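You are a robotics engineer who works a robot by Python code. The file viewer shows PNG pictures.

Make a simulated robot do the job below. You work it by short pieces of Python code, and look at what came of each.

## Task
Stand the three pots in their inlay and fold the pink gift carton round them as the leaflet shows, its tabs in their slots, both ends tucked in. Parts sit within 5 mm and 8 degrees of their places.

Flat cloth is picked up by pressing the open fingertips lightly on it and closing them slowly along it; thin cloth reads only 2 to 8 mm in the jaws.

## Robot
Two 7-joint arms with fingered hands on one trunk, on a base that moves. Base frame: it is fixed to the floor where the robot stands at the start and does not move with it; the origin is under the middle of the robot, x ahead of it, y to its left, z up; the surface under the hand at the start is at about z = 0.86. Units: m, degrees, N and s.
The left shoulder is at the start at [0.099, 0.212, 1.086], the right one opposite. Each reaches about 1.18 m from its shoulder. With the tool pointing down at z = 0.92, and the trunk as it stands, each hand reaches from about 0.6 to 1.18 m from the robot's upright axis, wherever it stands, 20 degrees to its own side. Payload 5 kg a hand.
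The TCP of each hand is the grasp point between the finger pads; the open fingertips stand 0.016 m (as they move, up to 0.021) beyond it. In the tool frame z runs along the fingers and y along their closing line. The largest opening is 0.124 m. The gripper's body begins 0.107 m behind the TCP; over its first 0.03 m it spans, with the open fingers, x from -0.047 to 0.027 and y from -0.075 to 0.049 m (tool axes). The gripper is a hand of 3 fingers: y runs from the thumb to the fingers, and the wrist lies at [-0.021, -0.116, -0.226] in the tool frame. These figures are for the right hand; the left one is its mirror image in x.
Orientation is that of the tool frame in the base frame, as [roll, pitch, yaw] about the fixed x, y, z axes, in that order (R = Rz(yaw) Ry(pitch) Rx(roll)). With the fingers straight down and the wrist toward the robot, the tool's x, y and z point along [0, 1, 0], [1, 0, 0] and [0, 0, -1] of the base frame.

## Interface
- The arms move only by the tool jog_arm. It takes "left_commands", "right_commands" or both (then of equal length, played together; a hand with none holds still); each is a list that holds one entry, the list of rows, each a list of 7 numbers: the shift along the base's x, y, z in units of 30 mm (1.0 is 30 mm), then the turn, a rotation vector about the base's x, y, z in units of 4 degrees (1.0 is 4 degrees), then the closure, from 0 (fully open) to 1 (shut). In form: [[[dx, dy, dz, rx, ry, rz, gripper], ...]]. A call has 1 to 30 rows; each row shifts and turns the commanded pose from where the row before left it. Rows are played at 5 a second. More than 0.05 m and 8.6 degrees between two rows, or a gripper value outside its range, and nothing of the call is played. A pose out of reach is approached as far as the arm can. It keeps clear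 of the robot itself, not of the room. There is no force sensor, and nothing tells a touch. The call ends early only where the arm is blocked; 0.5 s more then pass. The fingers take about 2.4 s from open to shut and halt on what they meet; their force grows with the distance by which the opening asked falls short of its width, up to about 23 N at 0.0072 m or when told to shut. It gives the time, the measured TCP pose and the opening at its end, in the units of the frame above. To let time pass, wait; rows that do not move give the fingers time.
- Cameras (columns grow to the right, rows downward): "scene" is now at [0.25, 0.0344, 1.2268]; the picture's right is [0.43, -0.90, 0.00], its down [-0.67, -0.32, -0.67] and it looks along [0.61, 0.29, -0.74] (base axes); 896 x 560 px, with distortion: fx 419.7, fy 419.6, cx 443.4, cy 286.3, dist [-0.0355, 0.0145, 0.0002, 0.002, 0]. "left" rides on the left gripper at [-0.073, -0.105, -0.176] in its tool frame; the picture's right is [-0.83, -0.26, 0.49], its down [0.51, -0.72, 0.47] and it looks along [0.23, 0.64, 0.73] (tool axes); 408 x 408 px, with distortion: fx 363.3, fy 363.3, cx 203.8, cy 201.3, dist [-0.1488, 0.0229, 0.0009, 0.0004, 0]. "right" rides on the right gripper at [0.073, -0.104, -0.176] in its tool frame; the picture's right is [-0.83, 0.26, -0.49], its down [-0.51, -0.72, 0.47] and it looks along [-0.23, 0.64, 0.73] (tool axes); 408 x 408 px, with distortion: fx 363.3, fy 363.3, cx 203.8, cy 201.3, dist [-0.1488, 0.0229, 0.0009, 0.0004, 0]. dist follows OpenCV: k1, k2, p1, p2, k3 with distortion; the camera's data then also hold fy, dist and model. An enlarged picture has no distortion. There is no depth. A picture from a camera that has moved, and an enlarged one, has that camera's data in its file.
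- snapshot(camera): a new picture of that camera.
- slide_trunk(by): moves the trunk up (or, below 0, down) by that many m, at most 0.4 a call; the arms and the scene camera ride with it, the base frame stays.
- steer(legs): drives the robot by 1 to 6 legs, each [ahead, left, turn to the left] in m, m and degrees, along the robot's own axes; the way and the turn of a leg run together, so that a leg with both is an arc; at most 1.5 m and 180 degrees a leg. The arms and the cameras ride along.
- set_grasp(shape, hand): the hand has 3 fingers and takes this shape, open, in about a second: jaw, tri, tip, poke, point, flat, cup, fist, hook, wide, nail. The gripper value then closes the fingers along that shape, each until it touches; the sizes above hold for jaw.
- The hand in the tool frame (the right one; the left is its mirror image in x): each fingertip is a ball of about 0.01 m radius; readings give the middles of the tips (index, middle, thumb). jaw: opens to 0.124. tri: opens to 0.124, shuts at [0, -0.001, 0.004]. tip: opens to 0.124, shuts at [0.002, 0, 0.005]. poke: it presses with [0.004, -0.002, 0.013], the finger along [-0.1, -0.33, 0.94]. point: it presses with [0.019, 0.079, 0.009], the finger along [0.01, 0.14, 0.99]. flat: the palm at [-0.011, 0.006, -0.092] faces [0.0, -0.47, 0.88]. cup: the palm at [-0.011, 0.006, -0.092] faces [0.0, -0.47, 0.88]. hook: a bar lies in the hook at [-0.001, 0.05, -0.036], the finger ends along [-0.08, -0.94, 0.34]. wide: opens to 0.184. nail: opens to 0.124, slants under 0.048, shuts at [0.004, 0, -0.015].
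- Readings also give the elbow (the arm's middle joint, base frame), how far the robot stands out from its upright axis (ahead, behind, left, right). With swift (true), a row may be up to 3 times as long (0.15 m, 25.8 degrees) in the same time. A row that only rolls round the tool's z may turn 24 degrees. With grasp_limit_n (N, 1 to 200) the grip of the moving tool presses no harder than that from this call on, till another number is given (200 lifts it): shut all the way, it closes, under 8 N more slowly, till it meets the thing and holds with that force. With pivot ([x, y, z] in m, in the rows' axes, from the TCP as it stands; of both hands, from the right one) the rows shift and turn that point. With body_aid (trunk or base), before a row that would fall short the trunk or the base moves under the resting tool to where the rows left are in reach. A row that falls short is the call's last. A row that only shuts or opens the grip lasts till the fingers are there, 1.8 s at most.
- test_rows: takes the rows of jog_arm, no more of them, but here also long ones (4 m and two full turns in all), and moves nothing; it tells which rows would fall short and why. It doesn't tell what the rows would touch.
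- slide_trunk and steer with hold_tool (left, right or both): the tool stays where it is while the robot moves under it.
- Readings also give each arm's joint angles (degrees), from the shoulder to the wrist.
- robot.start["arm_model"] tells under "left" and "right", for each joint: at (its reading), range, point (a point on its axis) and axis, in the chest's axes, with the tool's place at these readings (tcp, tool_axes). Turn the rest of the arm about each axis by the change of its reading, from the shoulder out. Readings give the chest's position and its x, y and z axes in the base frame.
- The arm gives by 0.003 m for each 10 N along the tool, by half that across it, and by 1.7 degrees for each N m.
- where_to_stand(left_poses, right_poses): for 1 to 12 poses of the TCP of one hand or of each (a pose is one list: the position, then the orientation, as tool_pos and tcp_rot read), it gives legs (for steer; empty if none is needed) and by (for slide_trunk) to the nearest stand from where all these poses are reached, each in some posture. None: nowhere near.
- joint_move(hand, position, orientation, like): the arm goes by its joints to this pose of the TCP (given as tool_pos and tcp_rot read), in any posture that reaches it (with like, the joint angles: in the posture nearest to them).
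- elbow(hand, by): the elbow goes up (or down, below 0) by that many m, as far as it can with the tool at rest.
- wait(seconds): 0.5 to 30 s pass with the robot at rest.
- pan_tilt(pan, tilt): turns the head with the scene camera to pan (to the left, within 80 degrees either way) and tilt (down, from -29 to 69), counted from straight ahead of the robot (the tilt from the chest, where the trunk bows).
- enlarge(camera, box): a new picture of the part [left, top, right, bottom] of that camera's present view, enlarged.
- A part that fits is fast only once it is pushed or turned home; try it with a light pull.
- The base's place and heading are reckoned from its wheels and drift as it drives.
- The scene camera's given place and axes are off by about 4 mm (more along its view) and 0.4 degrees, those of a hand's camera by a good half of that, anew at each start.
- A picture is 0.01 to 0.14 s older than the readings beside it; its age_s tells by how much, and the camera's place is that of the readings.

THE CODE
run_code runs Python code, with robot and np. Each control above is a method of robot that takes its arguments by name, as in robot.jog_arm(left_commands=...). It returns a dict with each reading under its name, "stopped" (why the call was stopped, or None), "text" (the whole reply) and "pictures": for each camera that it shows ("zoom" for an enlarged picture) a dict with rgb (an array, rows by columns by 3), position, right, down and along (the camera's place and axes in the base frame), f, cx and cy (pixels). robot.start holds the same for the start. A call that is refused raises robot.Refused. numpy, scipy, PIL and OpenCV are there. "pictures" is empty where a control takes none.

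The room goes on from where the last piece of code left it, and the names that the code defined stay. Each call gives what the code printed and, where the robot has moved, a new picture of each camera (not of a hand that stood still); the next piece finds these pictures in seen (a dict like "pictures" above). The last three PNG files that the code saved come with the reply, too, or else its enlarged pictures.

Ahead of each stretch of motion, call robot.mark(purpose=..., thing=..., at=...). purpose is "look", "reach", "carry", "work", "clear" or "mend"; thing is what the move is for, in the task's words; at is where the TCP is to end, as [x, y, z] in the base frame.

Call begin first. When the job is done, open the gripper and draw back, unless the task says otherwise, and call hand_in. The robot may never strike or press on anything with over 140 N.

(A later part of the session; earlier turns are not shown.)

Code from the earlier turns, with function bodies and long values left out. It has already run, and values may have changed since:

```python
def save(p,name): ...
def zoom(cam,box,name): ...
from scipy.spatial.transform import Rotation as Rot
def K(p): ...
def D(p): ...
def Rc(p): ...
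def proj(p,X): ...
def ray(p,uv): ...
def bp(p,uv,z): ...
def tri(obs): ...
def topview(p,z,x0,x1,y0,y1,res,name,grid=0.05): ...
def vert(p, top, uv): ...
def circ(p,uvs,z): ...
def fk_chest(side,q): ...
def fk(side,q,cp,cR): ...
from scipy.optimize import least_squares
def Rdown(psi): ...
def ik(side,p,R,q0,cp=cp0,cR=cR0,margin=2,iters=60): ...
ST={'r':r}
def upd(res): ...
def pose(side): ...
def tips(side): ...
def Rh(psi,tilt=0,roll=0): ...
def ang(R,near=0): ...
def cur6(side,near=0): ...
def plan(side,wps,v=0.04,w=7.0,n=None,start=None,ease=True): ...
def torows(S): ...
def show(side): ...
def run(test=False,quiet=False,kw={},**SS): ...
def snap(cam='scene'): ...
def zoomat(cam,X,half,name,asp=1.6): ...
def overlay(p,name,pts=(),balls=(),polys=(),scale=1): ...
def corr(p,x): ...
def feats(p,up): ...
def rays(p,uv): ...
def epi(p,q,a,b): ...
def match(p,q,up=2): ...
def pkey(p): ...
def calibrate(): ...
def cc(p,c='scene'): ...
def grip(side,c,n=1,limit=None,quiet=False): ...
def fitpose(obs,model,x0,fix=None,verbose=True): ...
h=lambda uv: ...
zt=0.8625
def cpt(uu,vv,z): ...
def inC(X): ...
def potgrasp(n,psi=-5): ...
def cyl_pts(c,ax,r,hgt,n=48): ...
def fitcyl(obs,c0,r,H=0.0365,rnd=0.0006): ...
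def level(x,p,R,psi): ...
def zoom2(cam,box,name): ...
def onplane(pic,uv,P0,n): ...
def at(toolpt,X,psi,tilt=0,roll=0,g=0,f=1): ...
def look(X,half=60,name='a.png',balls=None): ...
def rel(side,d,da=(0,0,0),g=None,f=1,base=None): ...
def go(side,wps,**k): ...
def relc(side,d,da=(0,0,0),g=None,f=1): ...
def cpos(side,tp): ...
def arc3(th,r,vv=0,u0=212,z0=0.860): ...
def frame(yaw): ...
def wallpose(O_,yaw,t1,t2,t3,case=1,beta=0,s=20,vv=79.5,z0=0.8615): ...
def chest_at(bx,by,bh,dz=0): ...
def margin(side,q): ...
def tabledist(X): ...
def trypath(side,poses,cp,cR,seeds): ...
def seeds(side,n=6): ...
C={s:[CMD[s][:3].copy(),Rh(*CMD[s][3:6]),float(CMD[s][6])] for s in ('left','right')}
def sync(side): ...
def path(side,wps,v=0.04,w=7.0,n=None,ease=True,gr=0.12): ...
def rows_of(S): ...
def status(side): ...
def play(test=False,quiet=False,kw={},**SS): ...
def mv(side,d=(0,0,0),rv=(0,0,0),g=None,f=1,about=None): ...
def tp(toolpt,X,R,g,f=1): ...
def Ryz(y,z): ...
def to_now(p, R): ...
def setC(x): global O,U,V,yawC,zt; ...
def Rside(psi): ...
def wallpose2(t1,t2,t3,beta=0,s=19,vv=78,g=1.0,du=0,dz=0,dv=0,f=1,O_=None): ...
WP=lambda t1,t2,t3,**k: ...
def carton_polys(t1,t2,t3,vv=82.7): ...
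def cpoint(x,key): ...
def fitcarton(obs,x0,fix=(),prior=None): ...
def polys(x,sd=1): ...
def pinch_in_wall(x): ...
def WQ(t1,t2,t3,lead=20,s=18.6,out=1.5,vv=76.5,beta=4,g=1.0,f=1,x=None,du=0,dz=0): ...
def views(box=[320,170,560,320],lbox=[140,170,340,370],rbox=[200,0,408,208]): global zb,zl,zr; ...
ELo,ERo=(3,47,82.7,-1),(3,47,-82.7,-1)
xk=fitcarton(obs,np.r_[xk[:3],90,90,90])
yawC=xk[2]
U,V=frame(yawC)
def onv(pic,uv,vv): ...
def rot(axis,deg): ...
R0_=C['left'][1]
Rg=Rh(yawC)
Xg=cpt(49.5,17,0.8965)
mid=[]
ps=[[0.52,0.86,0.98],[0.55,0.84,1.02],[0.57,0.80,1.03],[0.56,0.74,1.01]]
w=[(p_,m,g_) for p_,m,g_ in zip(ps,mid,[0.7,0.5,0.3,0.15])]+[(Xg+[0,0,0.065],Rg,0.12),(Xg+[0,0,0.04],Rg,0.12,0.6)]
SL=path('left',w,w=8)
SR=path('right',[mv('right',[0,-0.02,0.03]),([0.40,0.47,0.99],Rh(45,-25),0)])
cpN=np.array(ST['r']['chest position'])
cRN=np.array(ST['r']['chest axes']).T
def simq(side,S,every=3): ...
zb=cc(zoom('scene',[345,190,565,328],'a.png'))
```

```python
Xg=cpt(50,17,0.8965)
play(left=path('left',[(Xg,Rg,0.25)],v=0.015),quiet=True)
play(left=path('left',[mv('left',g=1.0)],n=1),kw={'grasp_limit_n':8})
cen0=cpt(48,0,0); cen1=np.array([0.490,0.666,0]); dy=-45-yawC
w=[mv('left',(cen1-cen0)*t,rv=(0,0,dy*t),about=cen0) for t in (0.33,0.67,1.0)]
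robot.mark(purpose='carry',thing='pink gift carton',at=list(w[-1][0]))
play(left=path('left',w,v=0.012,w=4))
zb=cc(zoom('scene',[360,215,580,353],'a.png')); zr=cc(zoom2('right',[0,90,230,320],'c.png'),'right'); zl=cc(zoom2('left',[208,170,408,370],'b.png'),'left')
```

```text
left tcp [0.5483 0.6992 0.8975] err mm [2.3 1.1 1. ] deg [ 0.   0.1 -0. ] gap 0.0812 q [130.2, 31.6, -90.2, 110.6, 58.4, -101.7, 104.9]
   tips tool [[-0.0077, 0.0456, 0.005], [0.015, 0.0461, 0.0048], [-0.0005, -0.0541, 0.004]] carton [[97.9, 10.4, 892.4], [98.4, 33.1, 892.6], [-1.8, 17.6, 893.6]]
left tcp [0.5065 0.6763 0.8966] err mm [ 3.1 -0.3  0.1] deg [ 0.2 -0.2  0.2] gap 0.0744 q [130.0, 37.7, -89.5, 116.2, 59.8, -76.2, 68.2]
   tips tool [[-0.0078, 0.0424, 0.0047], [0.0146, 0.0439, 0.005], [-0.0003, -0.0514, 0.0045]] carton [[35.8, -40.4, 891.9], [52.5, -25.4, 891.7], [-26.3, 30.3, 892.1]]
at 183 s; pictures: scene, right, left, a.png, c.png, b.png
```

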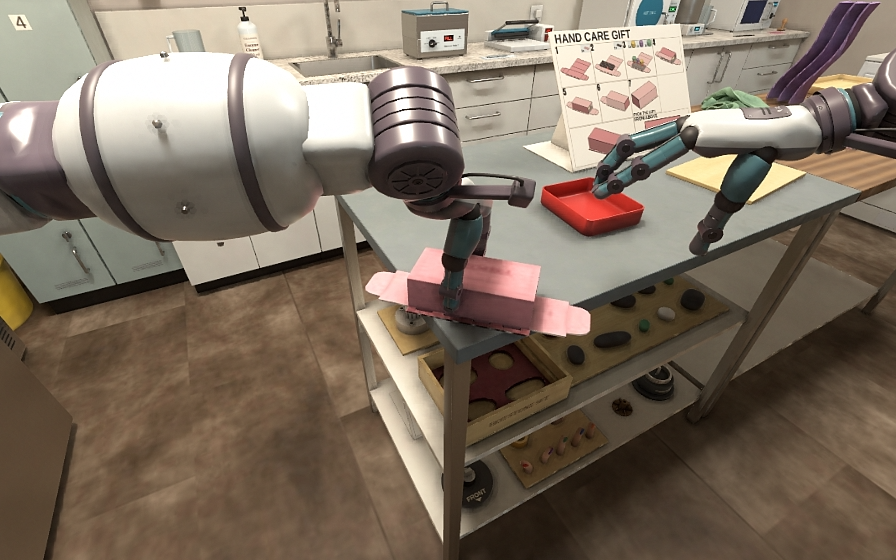

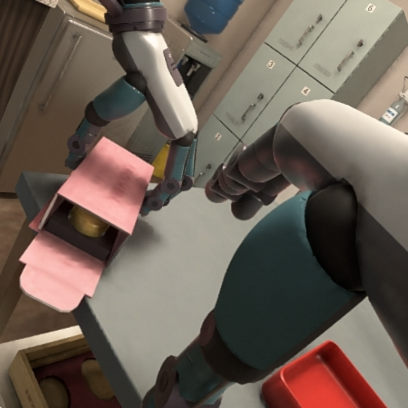

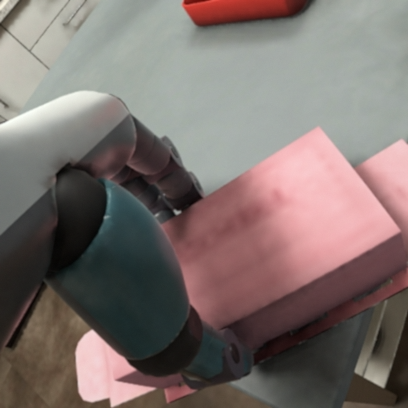

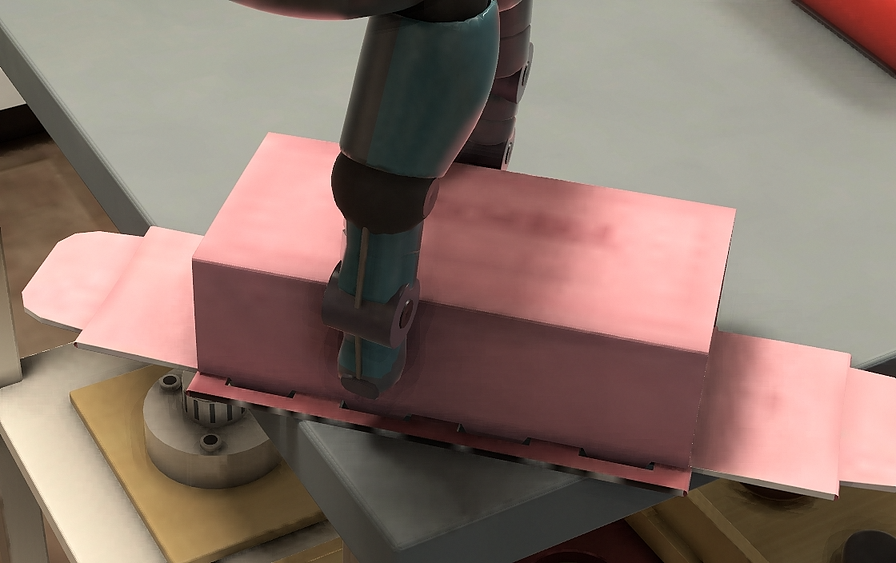

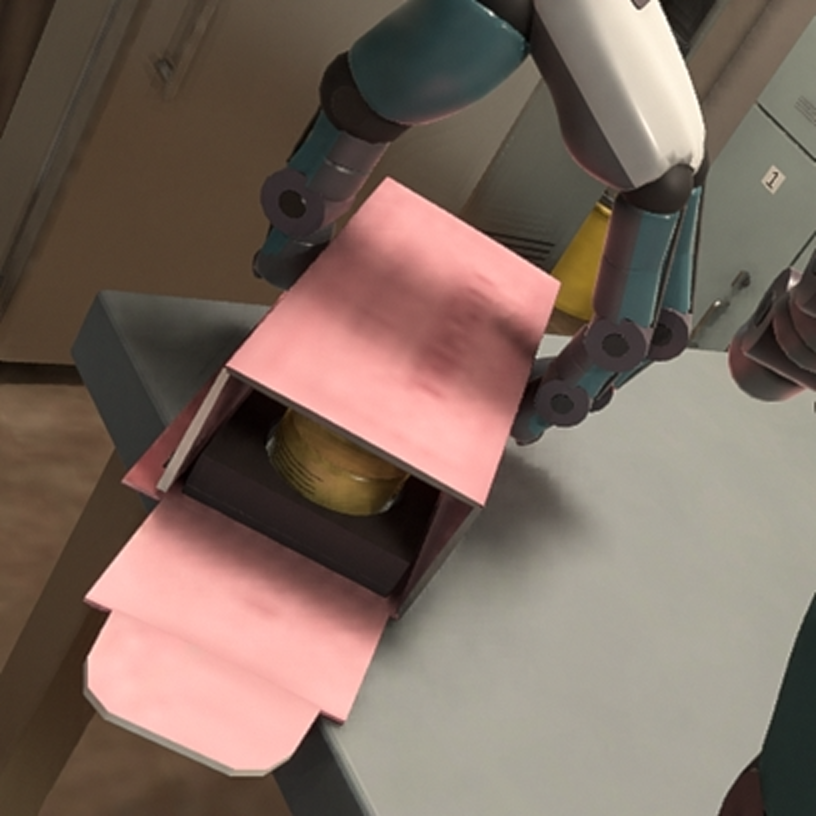

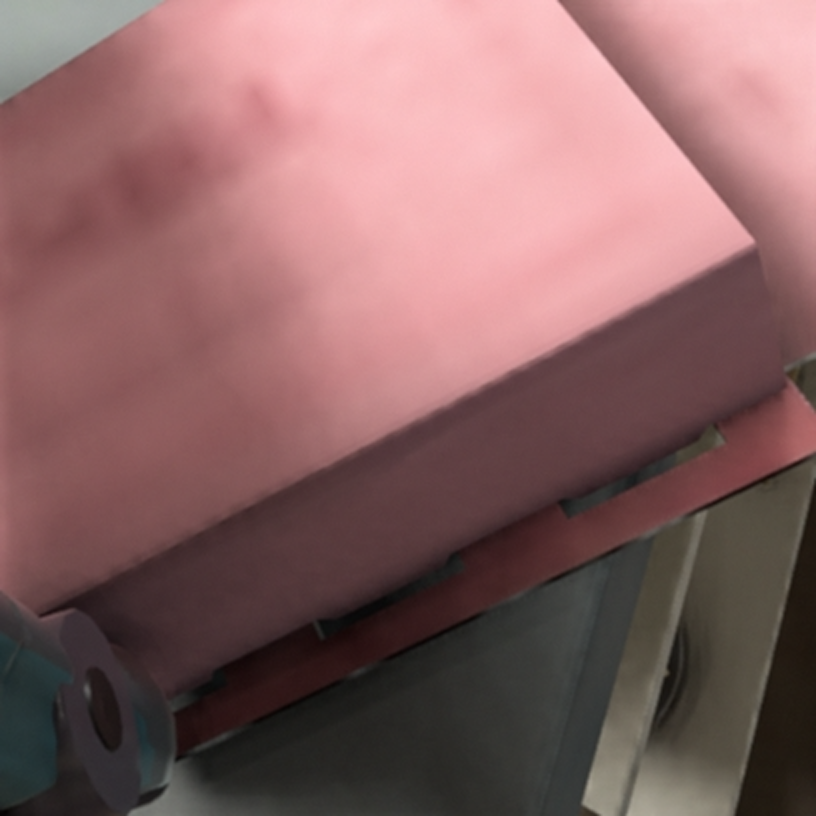

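```python
obs=[(zb,'fRf',(837,493)),(zb,'fRb',(850,353)),(zb,'lipR',(686,490)),(zb,'fRr',(692,467)),(zb,'fLb',(150,227)),(zb,'fLf',(76,341)),(zb,'lipL',(187,389)),(zb,'s4d',(654,470)),(zb,'s4a',(580,455)),(zb,(3,0,-82.7,-1),(709,352)),(zb,(3,0,82.7,-1),(192,260)),(zb,(2,0,82.7,-1),(268,132)),(zb,(2,0,-82.7,-1),(736,208)),
 (zr,'fRf',h((85,599))),(zr,'fRb',h((345,719))),(zr,'lipR',h((122,481))),(zr,ERo,h((157,486))),(zr,(3,0,-82.7,-1),h((226,367))),(zr,(2,0,-82.7,-1),h((485,504))),(zr,(2,0,82.7,-1),h((561,284))),(zr,(3,0,82.7,-1),h((387,177))),(zl,(3,0,-82.7,-1),h((757,244)))]
U_,V_=frame(-45); xk=fitcarton(obs,np.r_[(cen1-0.048*U_)[:2],-45,88,91,90]); O=np.r_[xk[:2],0]; yawC=xk[2]; U,V=frame(yawC)
ze=zt-0.0035
print('table front',[ (inC(bp(p_,uv,ze)),bp(p_,uv,ze)[:2]) for p_,uv in [(zb,(400,551)),(zb,(896,358)),(zr,h((325,725))),(zr,h((375,815)))]])
print('table left',[ (inC(bp(p_,uv,ze)),bp(p_,uv,ze)[:2]) for p_,uv in [(zb,(303,425)),(zb,(150,225)),(zb,(0,40))]])
print('inlay',inC(bp(zr,h((186,478)),zt+0.0155)),inC(bp(zr,h((381,596)),zt)))
```

```text
carton [  0.4545   0.7009 -43.9366  88.2409  89.7483  90.3591] total 268.3 res [0.7 0.4 0.5 0.8 0.6 1.1 0.6 0.5 0.8 0.2 1.4 0.4 0.6 0.9 1.5 1.  0.6 0.2
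 2.1 0.9 0.5 0.8]
table front [(array([-47. ,  -3.4, 858.7]), array([0.4183, 0.7311])), (array([  90.3, -144.6,  858.7]), array([0.4192, 0.5342])), (array([  78.7, -128.7,  858.7]), array([0.4219, 0.5537])), (array([  99.4, -148.5,  858.7]), array([0.423, 0.525]))]
table left [(array([ -1.4,  41.9, 858.7]), array([0.4825, 0.732 ])), (array([ 89.7, 131.8, 858.7]), array([0.6105, 0.7336])), (array([202.9, 248.3, 858.7]), array([0.7729, 0.739 ]))]
inlay [ 14.1 -88.5 877.7] [ 78.2 -77.  862.2]
at 183 s; pictures: none, as the robot has not moved
```

```python
z1=cc(zoom('scene',[470,295,545,342],'a.png')); z2=cc(zoom2('right',[25,180,105,260],'b.png'),'right'); z3=cc(zoom2('left',[338,225,408,295],'c.png'),'left')
```

```text
at 183 s; pictures: a.png, b.png, c.png
```

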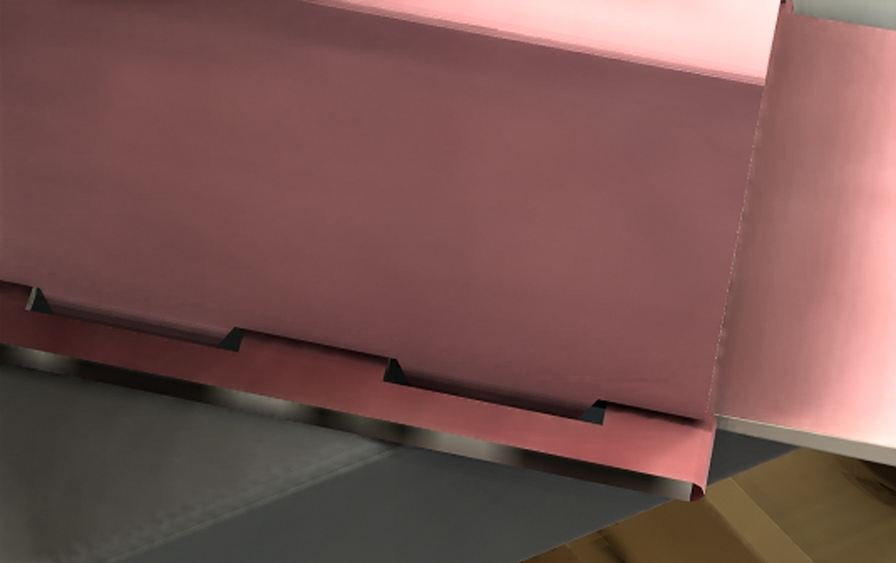

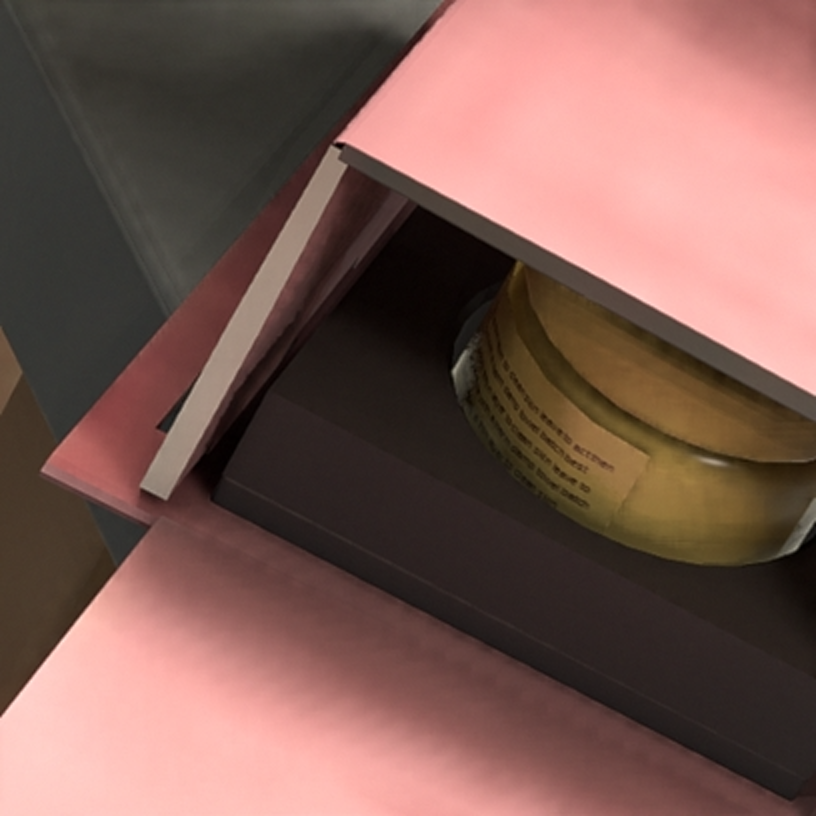

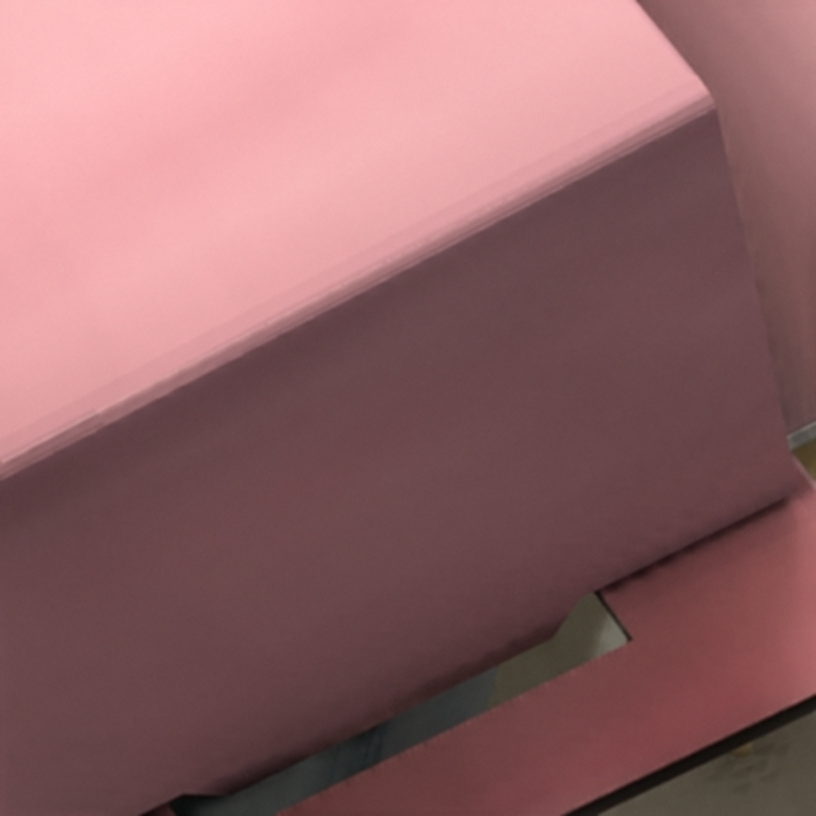

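```python
X,e=tri([(z1,(707,421)),(z2,h((139,488))),(z3,h((787,496)))]); print('wall corner',inC(X),e)
X,e=tri([(z1,(603,424)),(z2,h((156,429))),(z3,h((632,641)))]); print('slot corner',inC(X),e)
X,e=tri([(z1,(765,85)),(z2,h((331,146))),(z3,h((717,108)))]); print('top',inC(X),e)
print('tab tip',inC(onplane(z3,h((554,638)),cpt(8.3,0,0),U)),inC(onplane(z3,h((596,591)),cpt(8.3,0,0),U)),inC(onplane(z1,(581,414),cpt(8.3,0,0),U)),inC(onplane(z1,(598,400),cpt(8.3,0,0),U)))
```

```text
wall corner [  8.3 -82.5 864.6] [0.0005955124877544298, 0.000480392285917244, 0.0008423245940487402]
slot corner [  5.7 -72.2 863.6] [0.0004963852744492184, 0.0003950856893798807, 0.000729186469920236]
top [  8.8 -82.7 911.4] [0.0005894689023350093, 0.0003374926993193969, 0.0007024022635569387]
tab tip [  8.3 -69.3 863.4] [  8.3 -72.  867.2] [  8.3 -69.6 861.3] [  8.3 -71.2 863.8]
at 183 s; pictures: none, as the robot has not moved
```

```python
FL,TL=45.7,29.3
def endpt(sg,s,h_,u_=47.6): return cpt(u_,sg*(83+s),zt-0.0015+h_/1000)
def sh(sg,X): c=inC(X); return np.array([sg*c[1]-83,c[2]-(zt-0.0015)*1000,c[0]]).round(1)
def fork(sg,T,F,u_=44,f=1):
    """thumb centre T and finger centre F in (s,h) mm -> pose and grip"""
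    T=np.array(T,float); F=np.array(F,float); d=np.linalg.norm(F-T); dz=1.5
    dy=np.sqrt(d*d-dz*dz); w_=dy-20.5; a=np.degrees(np.arctan2(F[1]-T[1],T[0]-F[0])+np.arctan2(dz,dy))
    R=Rh(yawC-sg*90,-a); return (endpt(sg,*T,u_)-R@np.array([0,-(w_/2+11)/1000,0.0033]),R,float(np.clip(1-w_/124,0,1)),f)
def endstat(side,sg): print(side,'index,middle,thumb (s,h,u)',[sh(sg,x).tolist() for x in tips(side)],'a',-ang(pose(side)[1])[1].round(1))
def flap_pt(sg,phi,tau,key):
    pn,l,u_,sd=key; dd=lambda t:np.array([np.cos(np.radians(t)),np.sin(np.radians(t))])
    P=l*dd(phi)+sd*1.5*dd(phi+90) if pn==0 else FL*dd(phi)+l*dd(phi+tau)+sd*1.5*dd(phi+tau+90)
    return endpt(sg,*P,u_)
def flap_polys(sg,phi,tau,sd=1):
    return [[flap_pt(sg,phi,tau,(0,l,u_,sd)) for l,u_ in [(0,11.8),(FL,11.8),(FL,83.3),(0,83.3)]],[flap_pt(sg,phi,tau,(1,l,u_,sd)) for l,u_ in [(0,18.8),(17,20.6),(24.8,25),(TL,31.6),(TL,63.6),(24.8,70.2),(17,74.5),(0,76.3)]]]
def fitflap(sg,obs,x0):
    def f(x):
        out=[]
        for p,k,uv in obs:
            d=ray(p,uv); v_=flap_pt(sg,*x,k)-p['position']; out.append((v_-d*(v_@d))*1000)
        return np.concatenate(out)
    s=least_squares(f,x0); print('flap %.1f tongue %.1f'%tuple(s.x),'tip',sh(sg,flap_pt(sg,*s.x,(1,TL,47.6,0))),'res',np.linalg.norm(s.fun.reshape(-1,3),axis=1).round(1)); return s.x
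w=[fork(-1,(105,20),(58,55)),fork(-1,(90,-15),(47,24)),fork(-1,(71,-18),(35,16),f=0.5)]
allw=w+[fork(-1,(61,4),(37,11.5)),fork(-1,(44,22.5),(13,38)),fork(-1,(70,10),(35,60)),fork(-1,(36,-15),(15,42)),fork(-1,(36,24),(22,48)),fork(-1,(5,38),(-17,77))]
play(test=True,right=path('right',allw,w=8))
robot.mark(purpose='reach',thing='right end flap',at=list(w[-1][0]))
play(right=path('right',w,v=0.03),left=path('left',[mv('left',[0,0,-0.002])],n=3))
endstat('right',-1)
def endview(sg,phi=None,tau=None,half=55):
    global zb,zh
    side='right' if sg<0 else 'left'
    zb=cc(zoomat('scene',endpt(sg,28,25,35),half,'a.png'))
    p=snap(side); c=proj(cc(p,side),endpt(sg,25,25,40)); c=np.clip(c,95,313).astype(int)
    zh=cc(zoom2(side,[int(c[0]-95),int(c[1]-95),int(c[0]+95),int(c[1]+95)],'b.png'),side)
    if phi is not None: overlay(zb,'c.png',polys=flap_polys(sg,phi,tau),balls=tips(side))
endview(-1,0,0)
```

```text
23 rows: every row is in reach
right fingertips at the last pose, as now bent (base frame): [[0.449, 0.645, 0.982], [0.466, 0.63, 0.982], [0.408, 0.59, 0.855]]
right tcp [0.3891 0.5718 0.8621] err mm [-1.1  1.  -1. ] deg [-0.3  0.1  0.1] gap 0.0305 q [82.1, 64.7, -52.8, 109.0, 147.0, -39.8, -77.1]
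   tips tool [[0.0077, 0.022, 0.0049], [-0.0153, 0.0243, 0.0041], [0.0002, -0.0257, 0.003]] carton [[34.7, -119.3, 874.1], [57.7, -118.2, 876.3], [42.4, -154.5, 841.9]]
left tcp [0.504  0.6774 0.8959] err mm [0.6 0.8 1.4] deg [ 0.2 -0.2  0.4] gap 0.0743 q [130.0, 37.7, -89.4, 116.2, 59.7, -76.3, 68.2]
   tips tool [[-0.0078, 0.0424, 0.0047], [0.0146, 0.0439, 0.005], [-0.0003, -0.0514, 0.0045]] carton [[94.3, 9.2, 891.2], [96.0, 31.5, 891.0], [0.6, 17.7, 891.4]]
right index,middle,thumb (s,h,u) [[36.3, 13.4, 34.7], [35.2, 15.6, 57.7], [71.5, -18.8, 42.4]] a 44.8
at 186 s; pictures: scene, right, a.png, b.png, c.png
```

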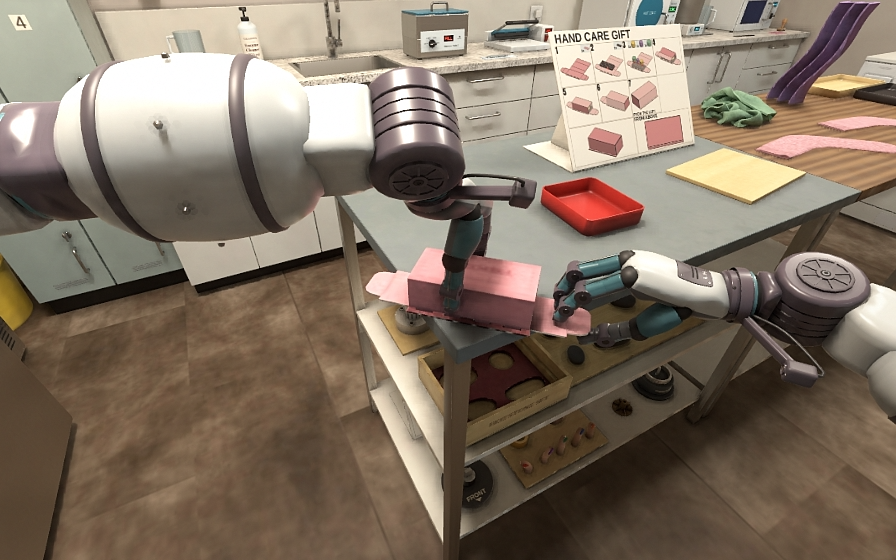

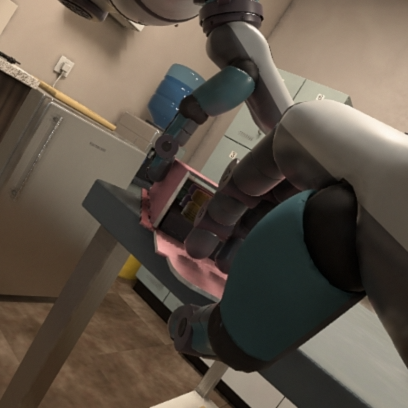

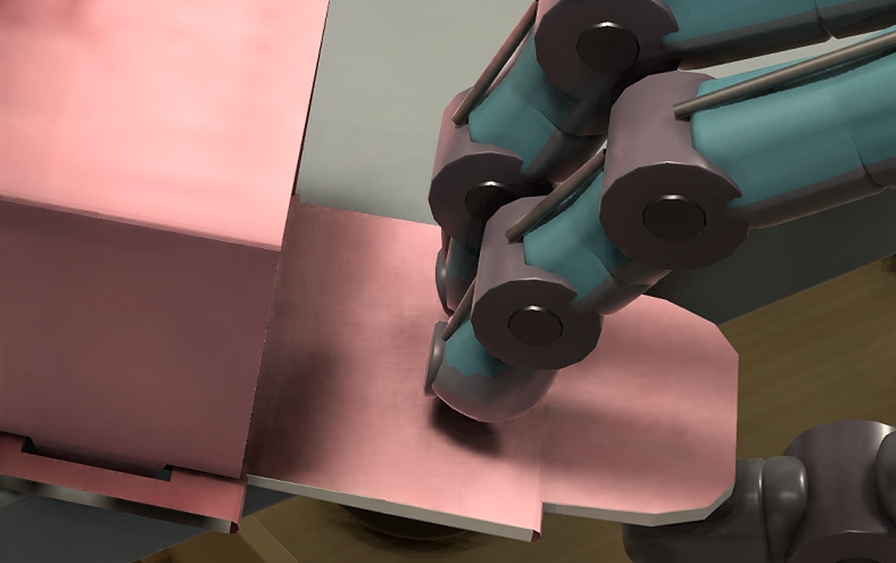

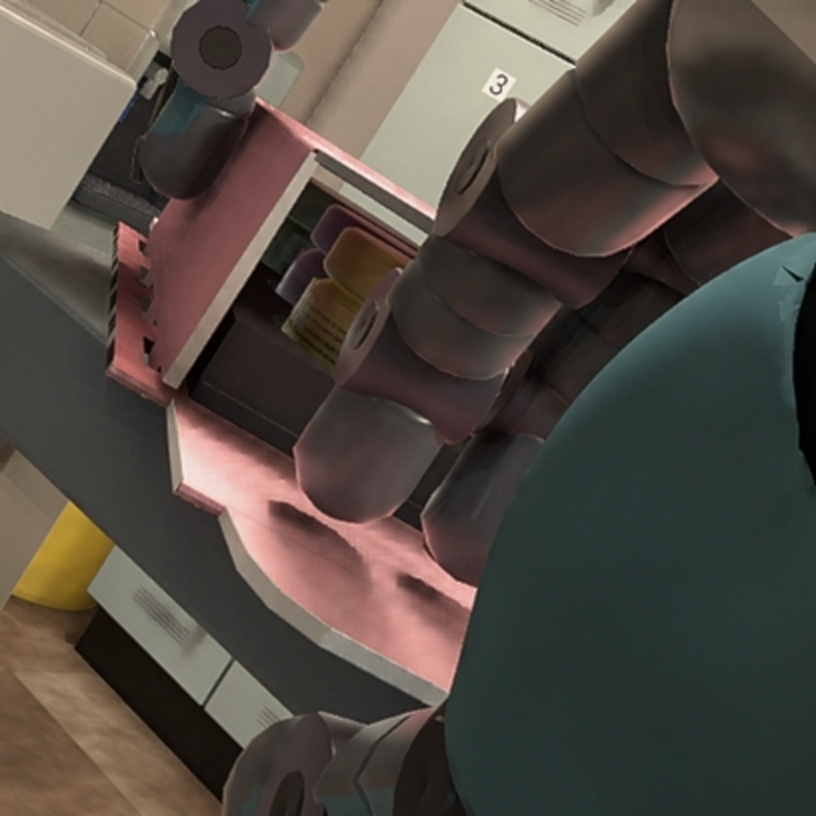

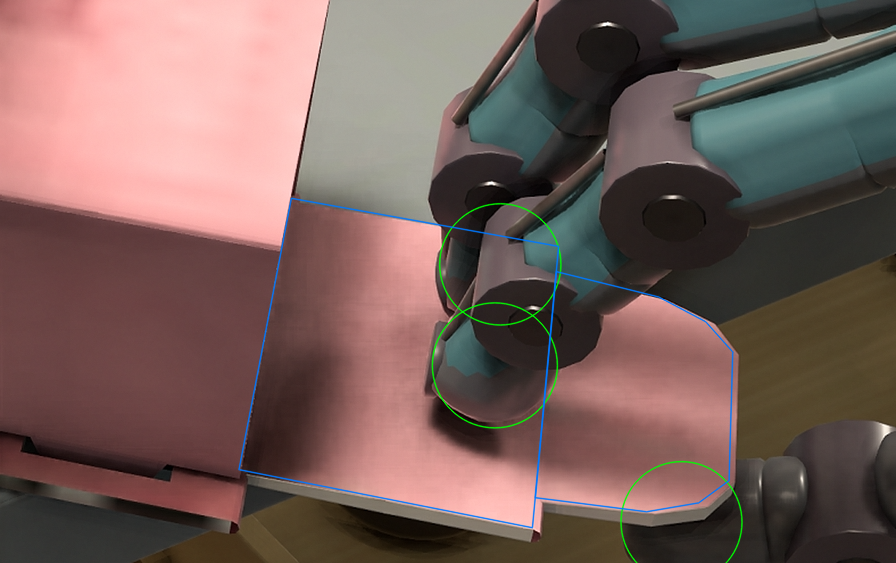

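```python
O=O-0.0007*V-0.0007*U
w=[fork(-1,(67,-9),(35.5,12)),fork(-1,(63,-1),(36,11.5)),fork(-1,(60.5,5),(36.5,11.5))]
robot.mark(purpose='work',thing='right end tongue',at=list(w[-1][0]))
play(right=path('right',w,v=0.006,w=5,gr=0.05),quiet=True)
endstat('right',-1); endview(-1,0,60)
```

```text
right index,middle,thumb (s,h,u) [[36.5, 13.2, 34.8], [35.6, 14.8, 58.2], [63.1, 5.9, 43.0]] a 18.7
at 188 s; pictures: scene, right, a.png, b.png, c.png
```

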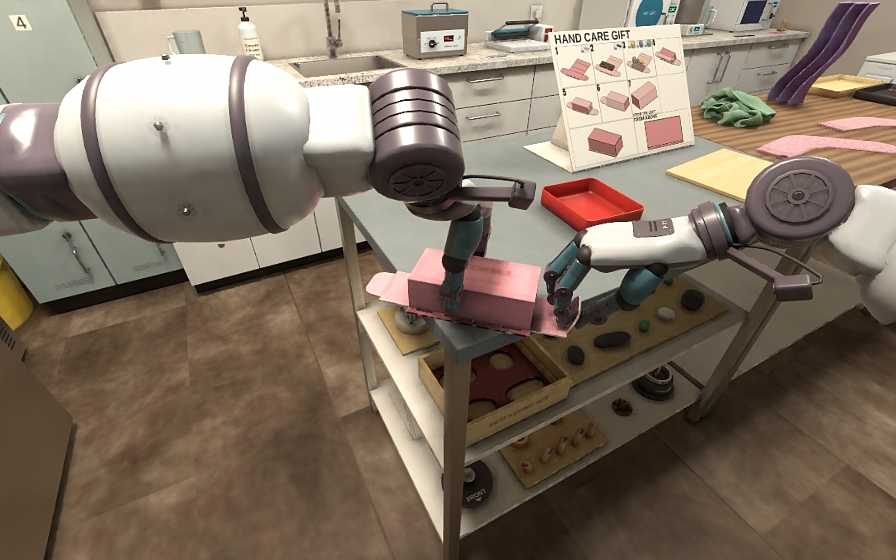

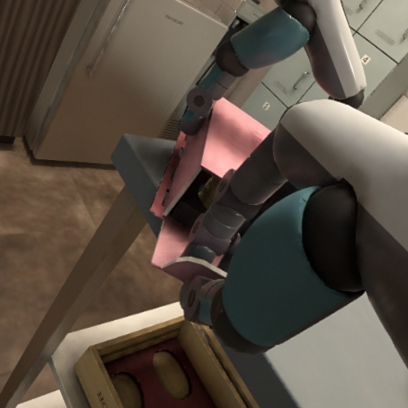

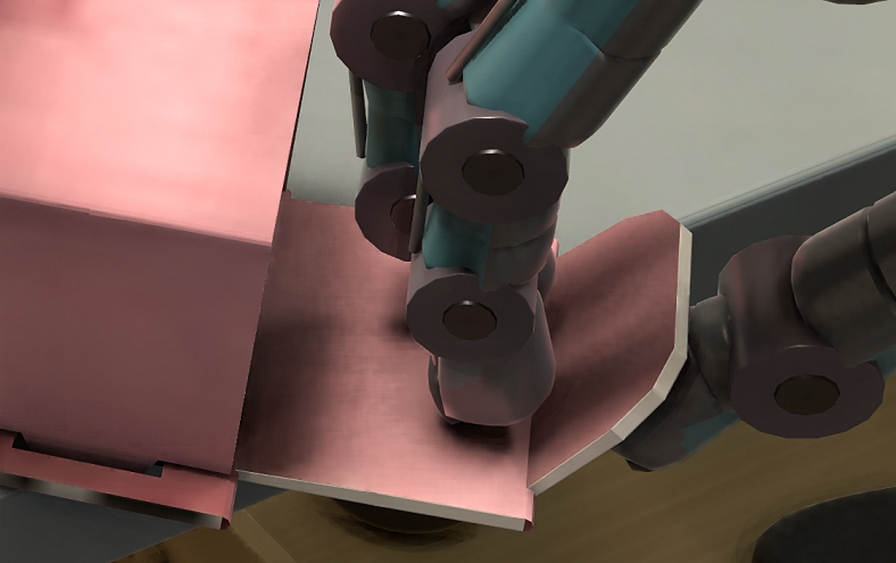

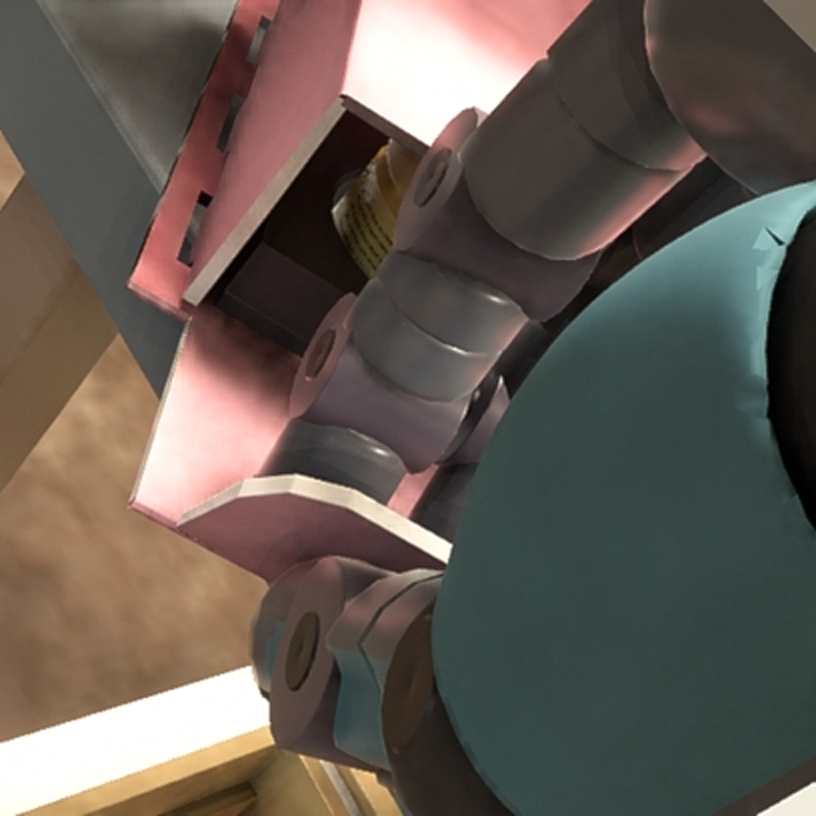

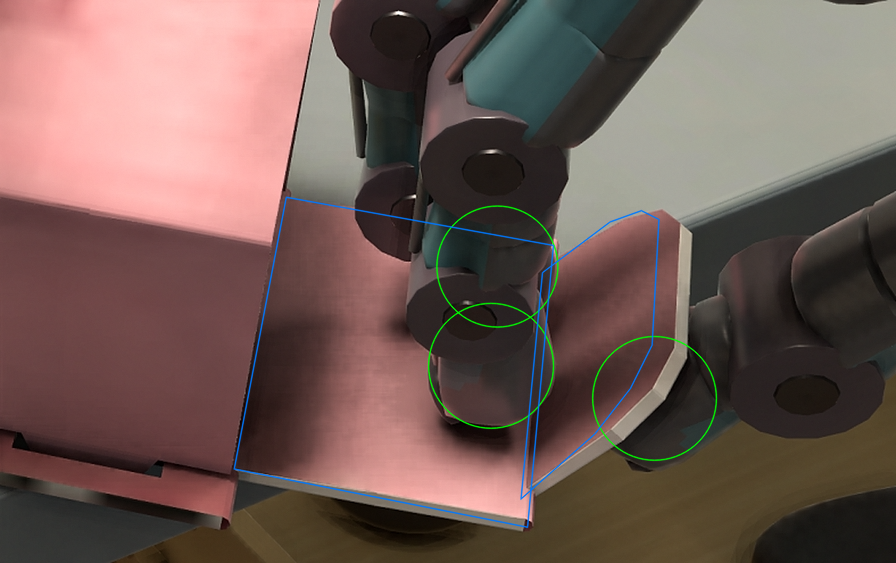

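```python
TC,TD,TB,TA=(1,TL,31.6,1),(1,TL,63.6,1),(1,17,20.6,1),(1,24.8,25,1)
o_=lambda k:(k[0],k[1],k[2],-1)
xf=fitflap(-1,[(zb,TC,(674,349)),(zb,TD,(680,224)),(zb,TB,(610,430)),(zb,o_(TC),(687,357)),(zb,(0,FL-1,11.8,1),(524,519)),(zh,o_(TC),h((353,509))),(zh,TC,h((361,493)))],[3,50])
p,R=pose('right')
for n_,uv,u_ in [('idx PIP',(492,172),23),('idx DIP',(469,320),24),('thumb IP',(806,395),31)]:
    X=onplane(zb,uv,cpt(u_,0,0),U); print(n_,sh(-1,X),R.T@(X-p))
status('right')
```

```text
flap 4.2 tongue 53.2 tip [61.4 28.  47.6] res [3.  3.2 1.9 2.5 1.4 4.8 4.1]
idx PIP [29.4 60.4 23. ] [ 0.0198  0.0349 -0.0384]
idx DIP [31.  30.5 24. ] [ 0.0188  0.0239 -0.0106]
thumb IP [82.9 22.3 31. ] [ 0.0118 -0.028  -0.0195]
right tcp [0.3919 0.5753 0.8735] err mm [-1.7  0.1  0.5] deg [ 0.1 -0.1  0. ] gap 0.0163 q [106.2, 62.9, -69.4, 112.0, 115.3, -48.8, -40.7]
   tips tool [[0.008, 0.0131, 0.004], [-0.0154, 0.0144, 0.0028], [-0.0002, -0.0144, 0.0024]] carton [[34.8, -119.5, 873.9], [58.2, -118.6, 875.5], [43.0, -146.1, 866.6]]
at 188 s; pictures: none, as the robot has not moved
```

```python
for n_,a_,b_ in [('TC in',(674,349),(361,493)),('TC out',(687,357),(353,509)),('TA in',(652,388),(296,474)),('TB in',(610,430),(245,479)),('TB out',(623,441),(241,495)),('flap corner',(532,522),(128,503)),('lipR',(229,521),(127,286)),('wall top',(271,244),(338,99))]:
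    X,e=tri([(zb,a_),(zh,h(b_))]); print(n_,sh(-1,X),round(e[0]*1000,1))
```

```text
TC in [60.9 32.2 27.9] 2.5
TC out [63.1 31.2 27.7] 2.4
TA in [58.7 28.6 21. ] 1.8
TB in [54.1 20.5 18.1] 1.3
TB out [56.2 19.2 18.2] 1.7
flap corner [46.6  2.4 10.9] 0.9
lipR [ 0.9  1.  -0.3] 0.4
wall top [-0.3 49.5  9.4] 0.4
at 188 s; pictures: none, as the robot has not moved
```

```python
endview(-1); print(robot.snapshot(camera='right')['text'][:600])
```

```text
taken
at 188 s; pictures: a.png, b.png
```

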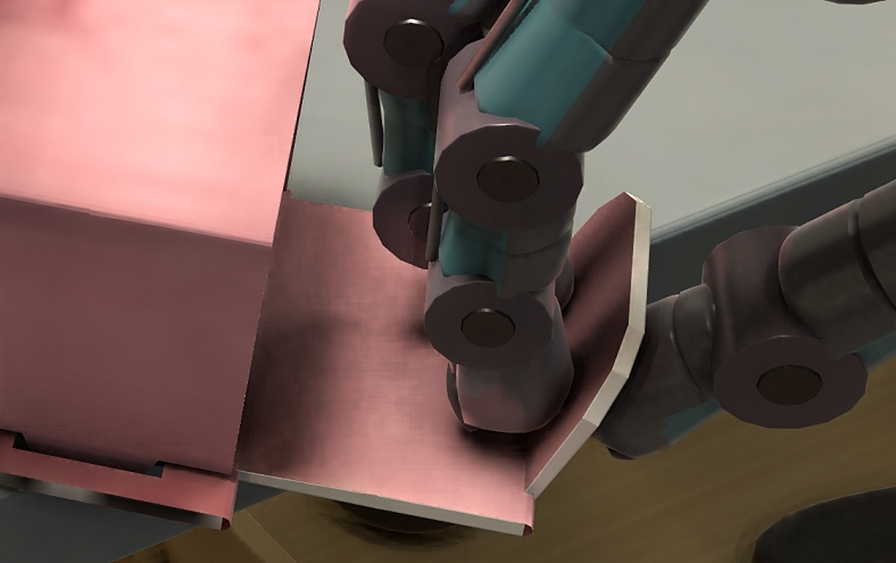

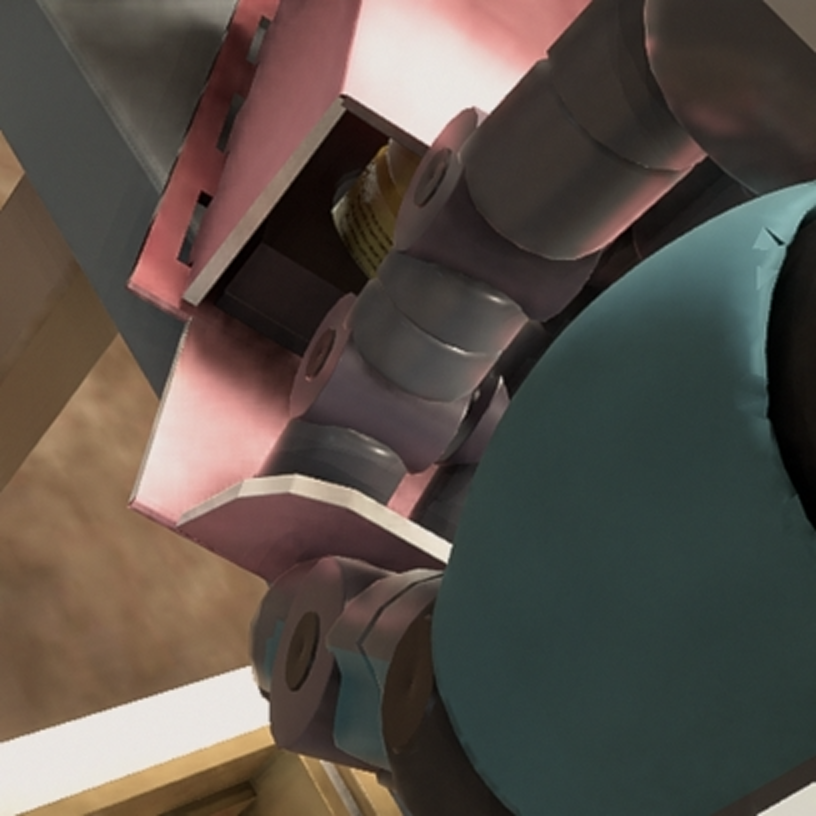

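```python
import inspect
endstat('right',-1)
endview(-1,3,70)
```

```text
right index,middle,thumb (s,h,u) [[36.5, 13.2, 34.8], [35.6, 14.8, 58.2], [63.1, 5.9, 43.0]] a 18.7
at 188 s; pictures: a.png, b.png, c.png
```

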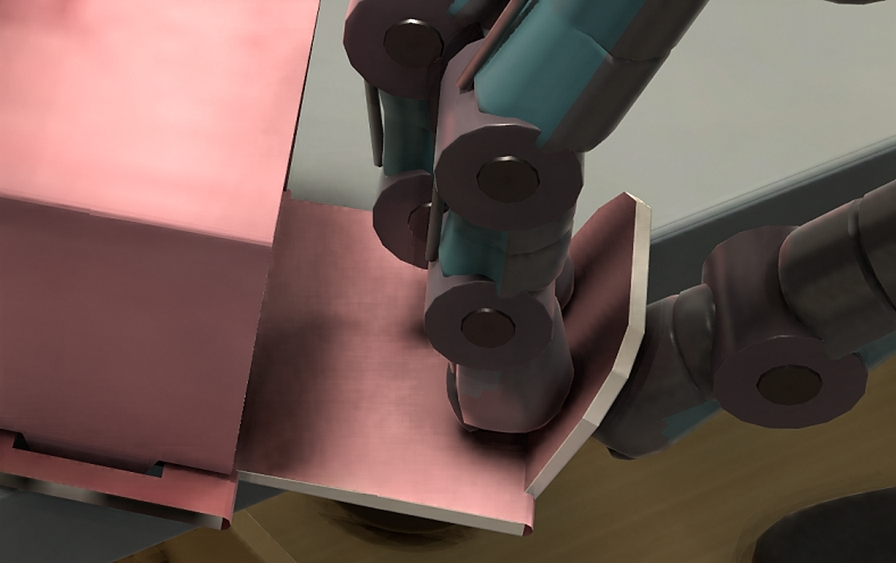

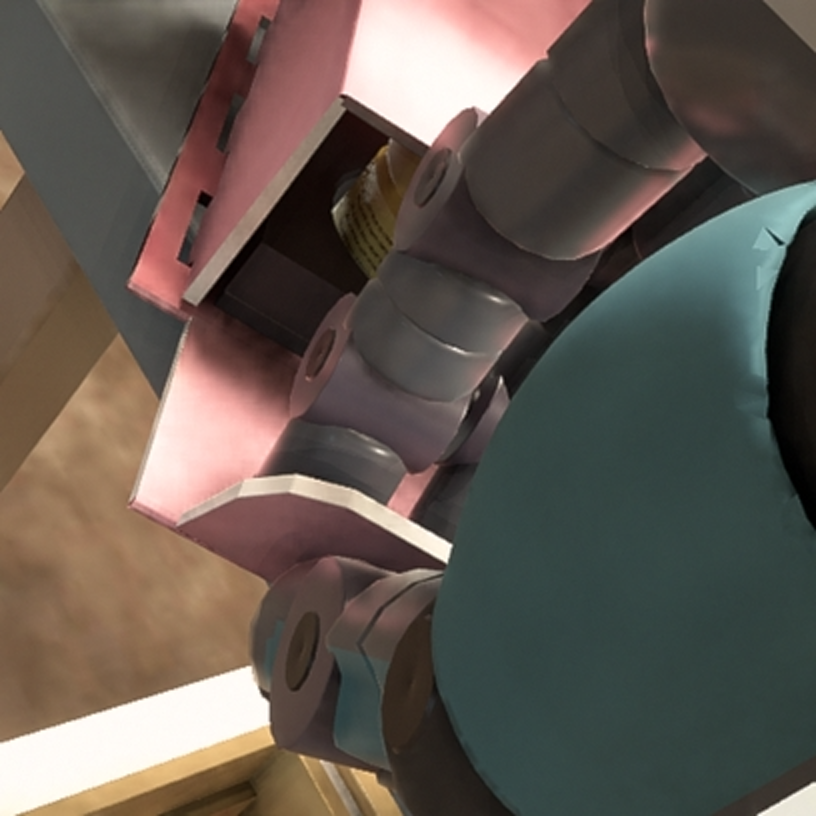

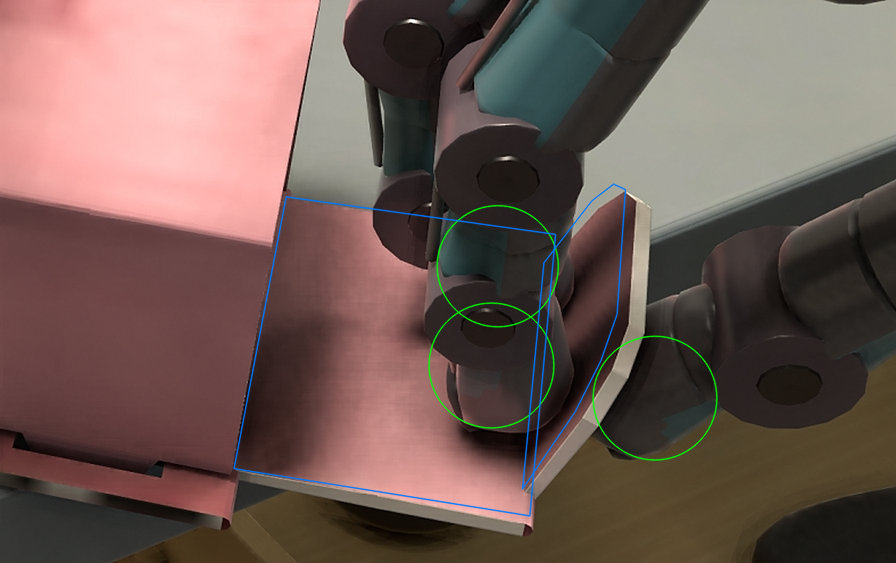

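```python
W=[fork(-1,(57,12),(33.5,12)),fork(-1,(58,11),(24,27)),fork(-1,(55,18),(16,35))]
for w_ in W: print(ang(w_[1]).round(1),round(w_[2],3))
S=path('right',W,v=0.008,w=5,gr=0.05)
print(len(S))
robot.mark(purpose='work',thing='right end tongue',at=W[-1][0].tolist())
play(right=S)
import time; time.sleep(0.4)
endstat('right',-1); endview(-1,3,90)
```

```text
[46.1 -3.7  0. ] 0.976
[ 46.1 -27.5   0. ] 0.863
[ 46.1 -25.6   0. ] 0.822
12
right tcp [0.4002 0.5849 0.8907] err mm [-2.   0.6 -0.5] deg [0.  0.3 0. ] gap 0.0252 q [103.7, 63.2, -67.0, 111.9, 121.4, -44.8, -45.6]
   tips tool [[0.0091, 0.0197, 0.005], [-0.0152, 0.0165, 0.0028], [0.0004, -0.0251, 0.0019]] carton [[33.0, -100.6, 894.7], [57.3, -104.4, 895.2], [41.7, -142.4, 878.2]]
right index,middle,thumb (s,h,u) [[17.6, 34.0, 33.0], [21.4, 34.5, 57.3], [59.4, 17.5, 41.7]] a 25.4
at 191 s; pictures: scene, right, a.png, b.png, c.png
```

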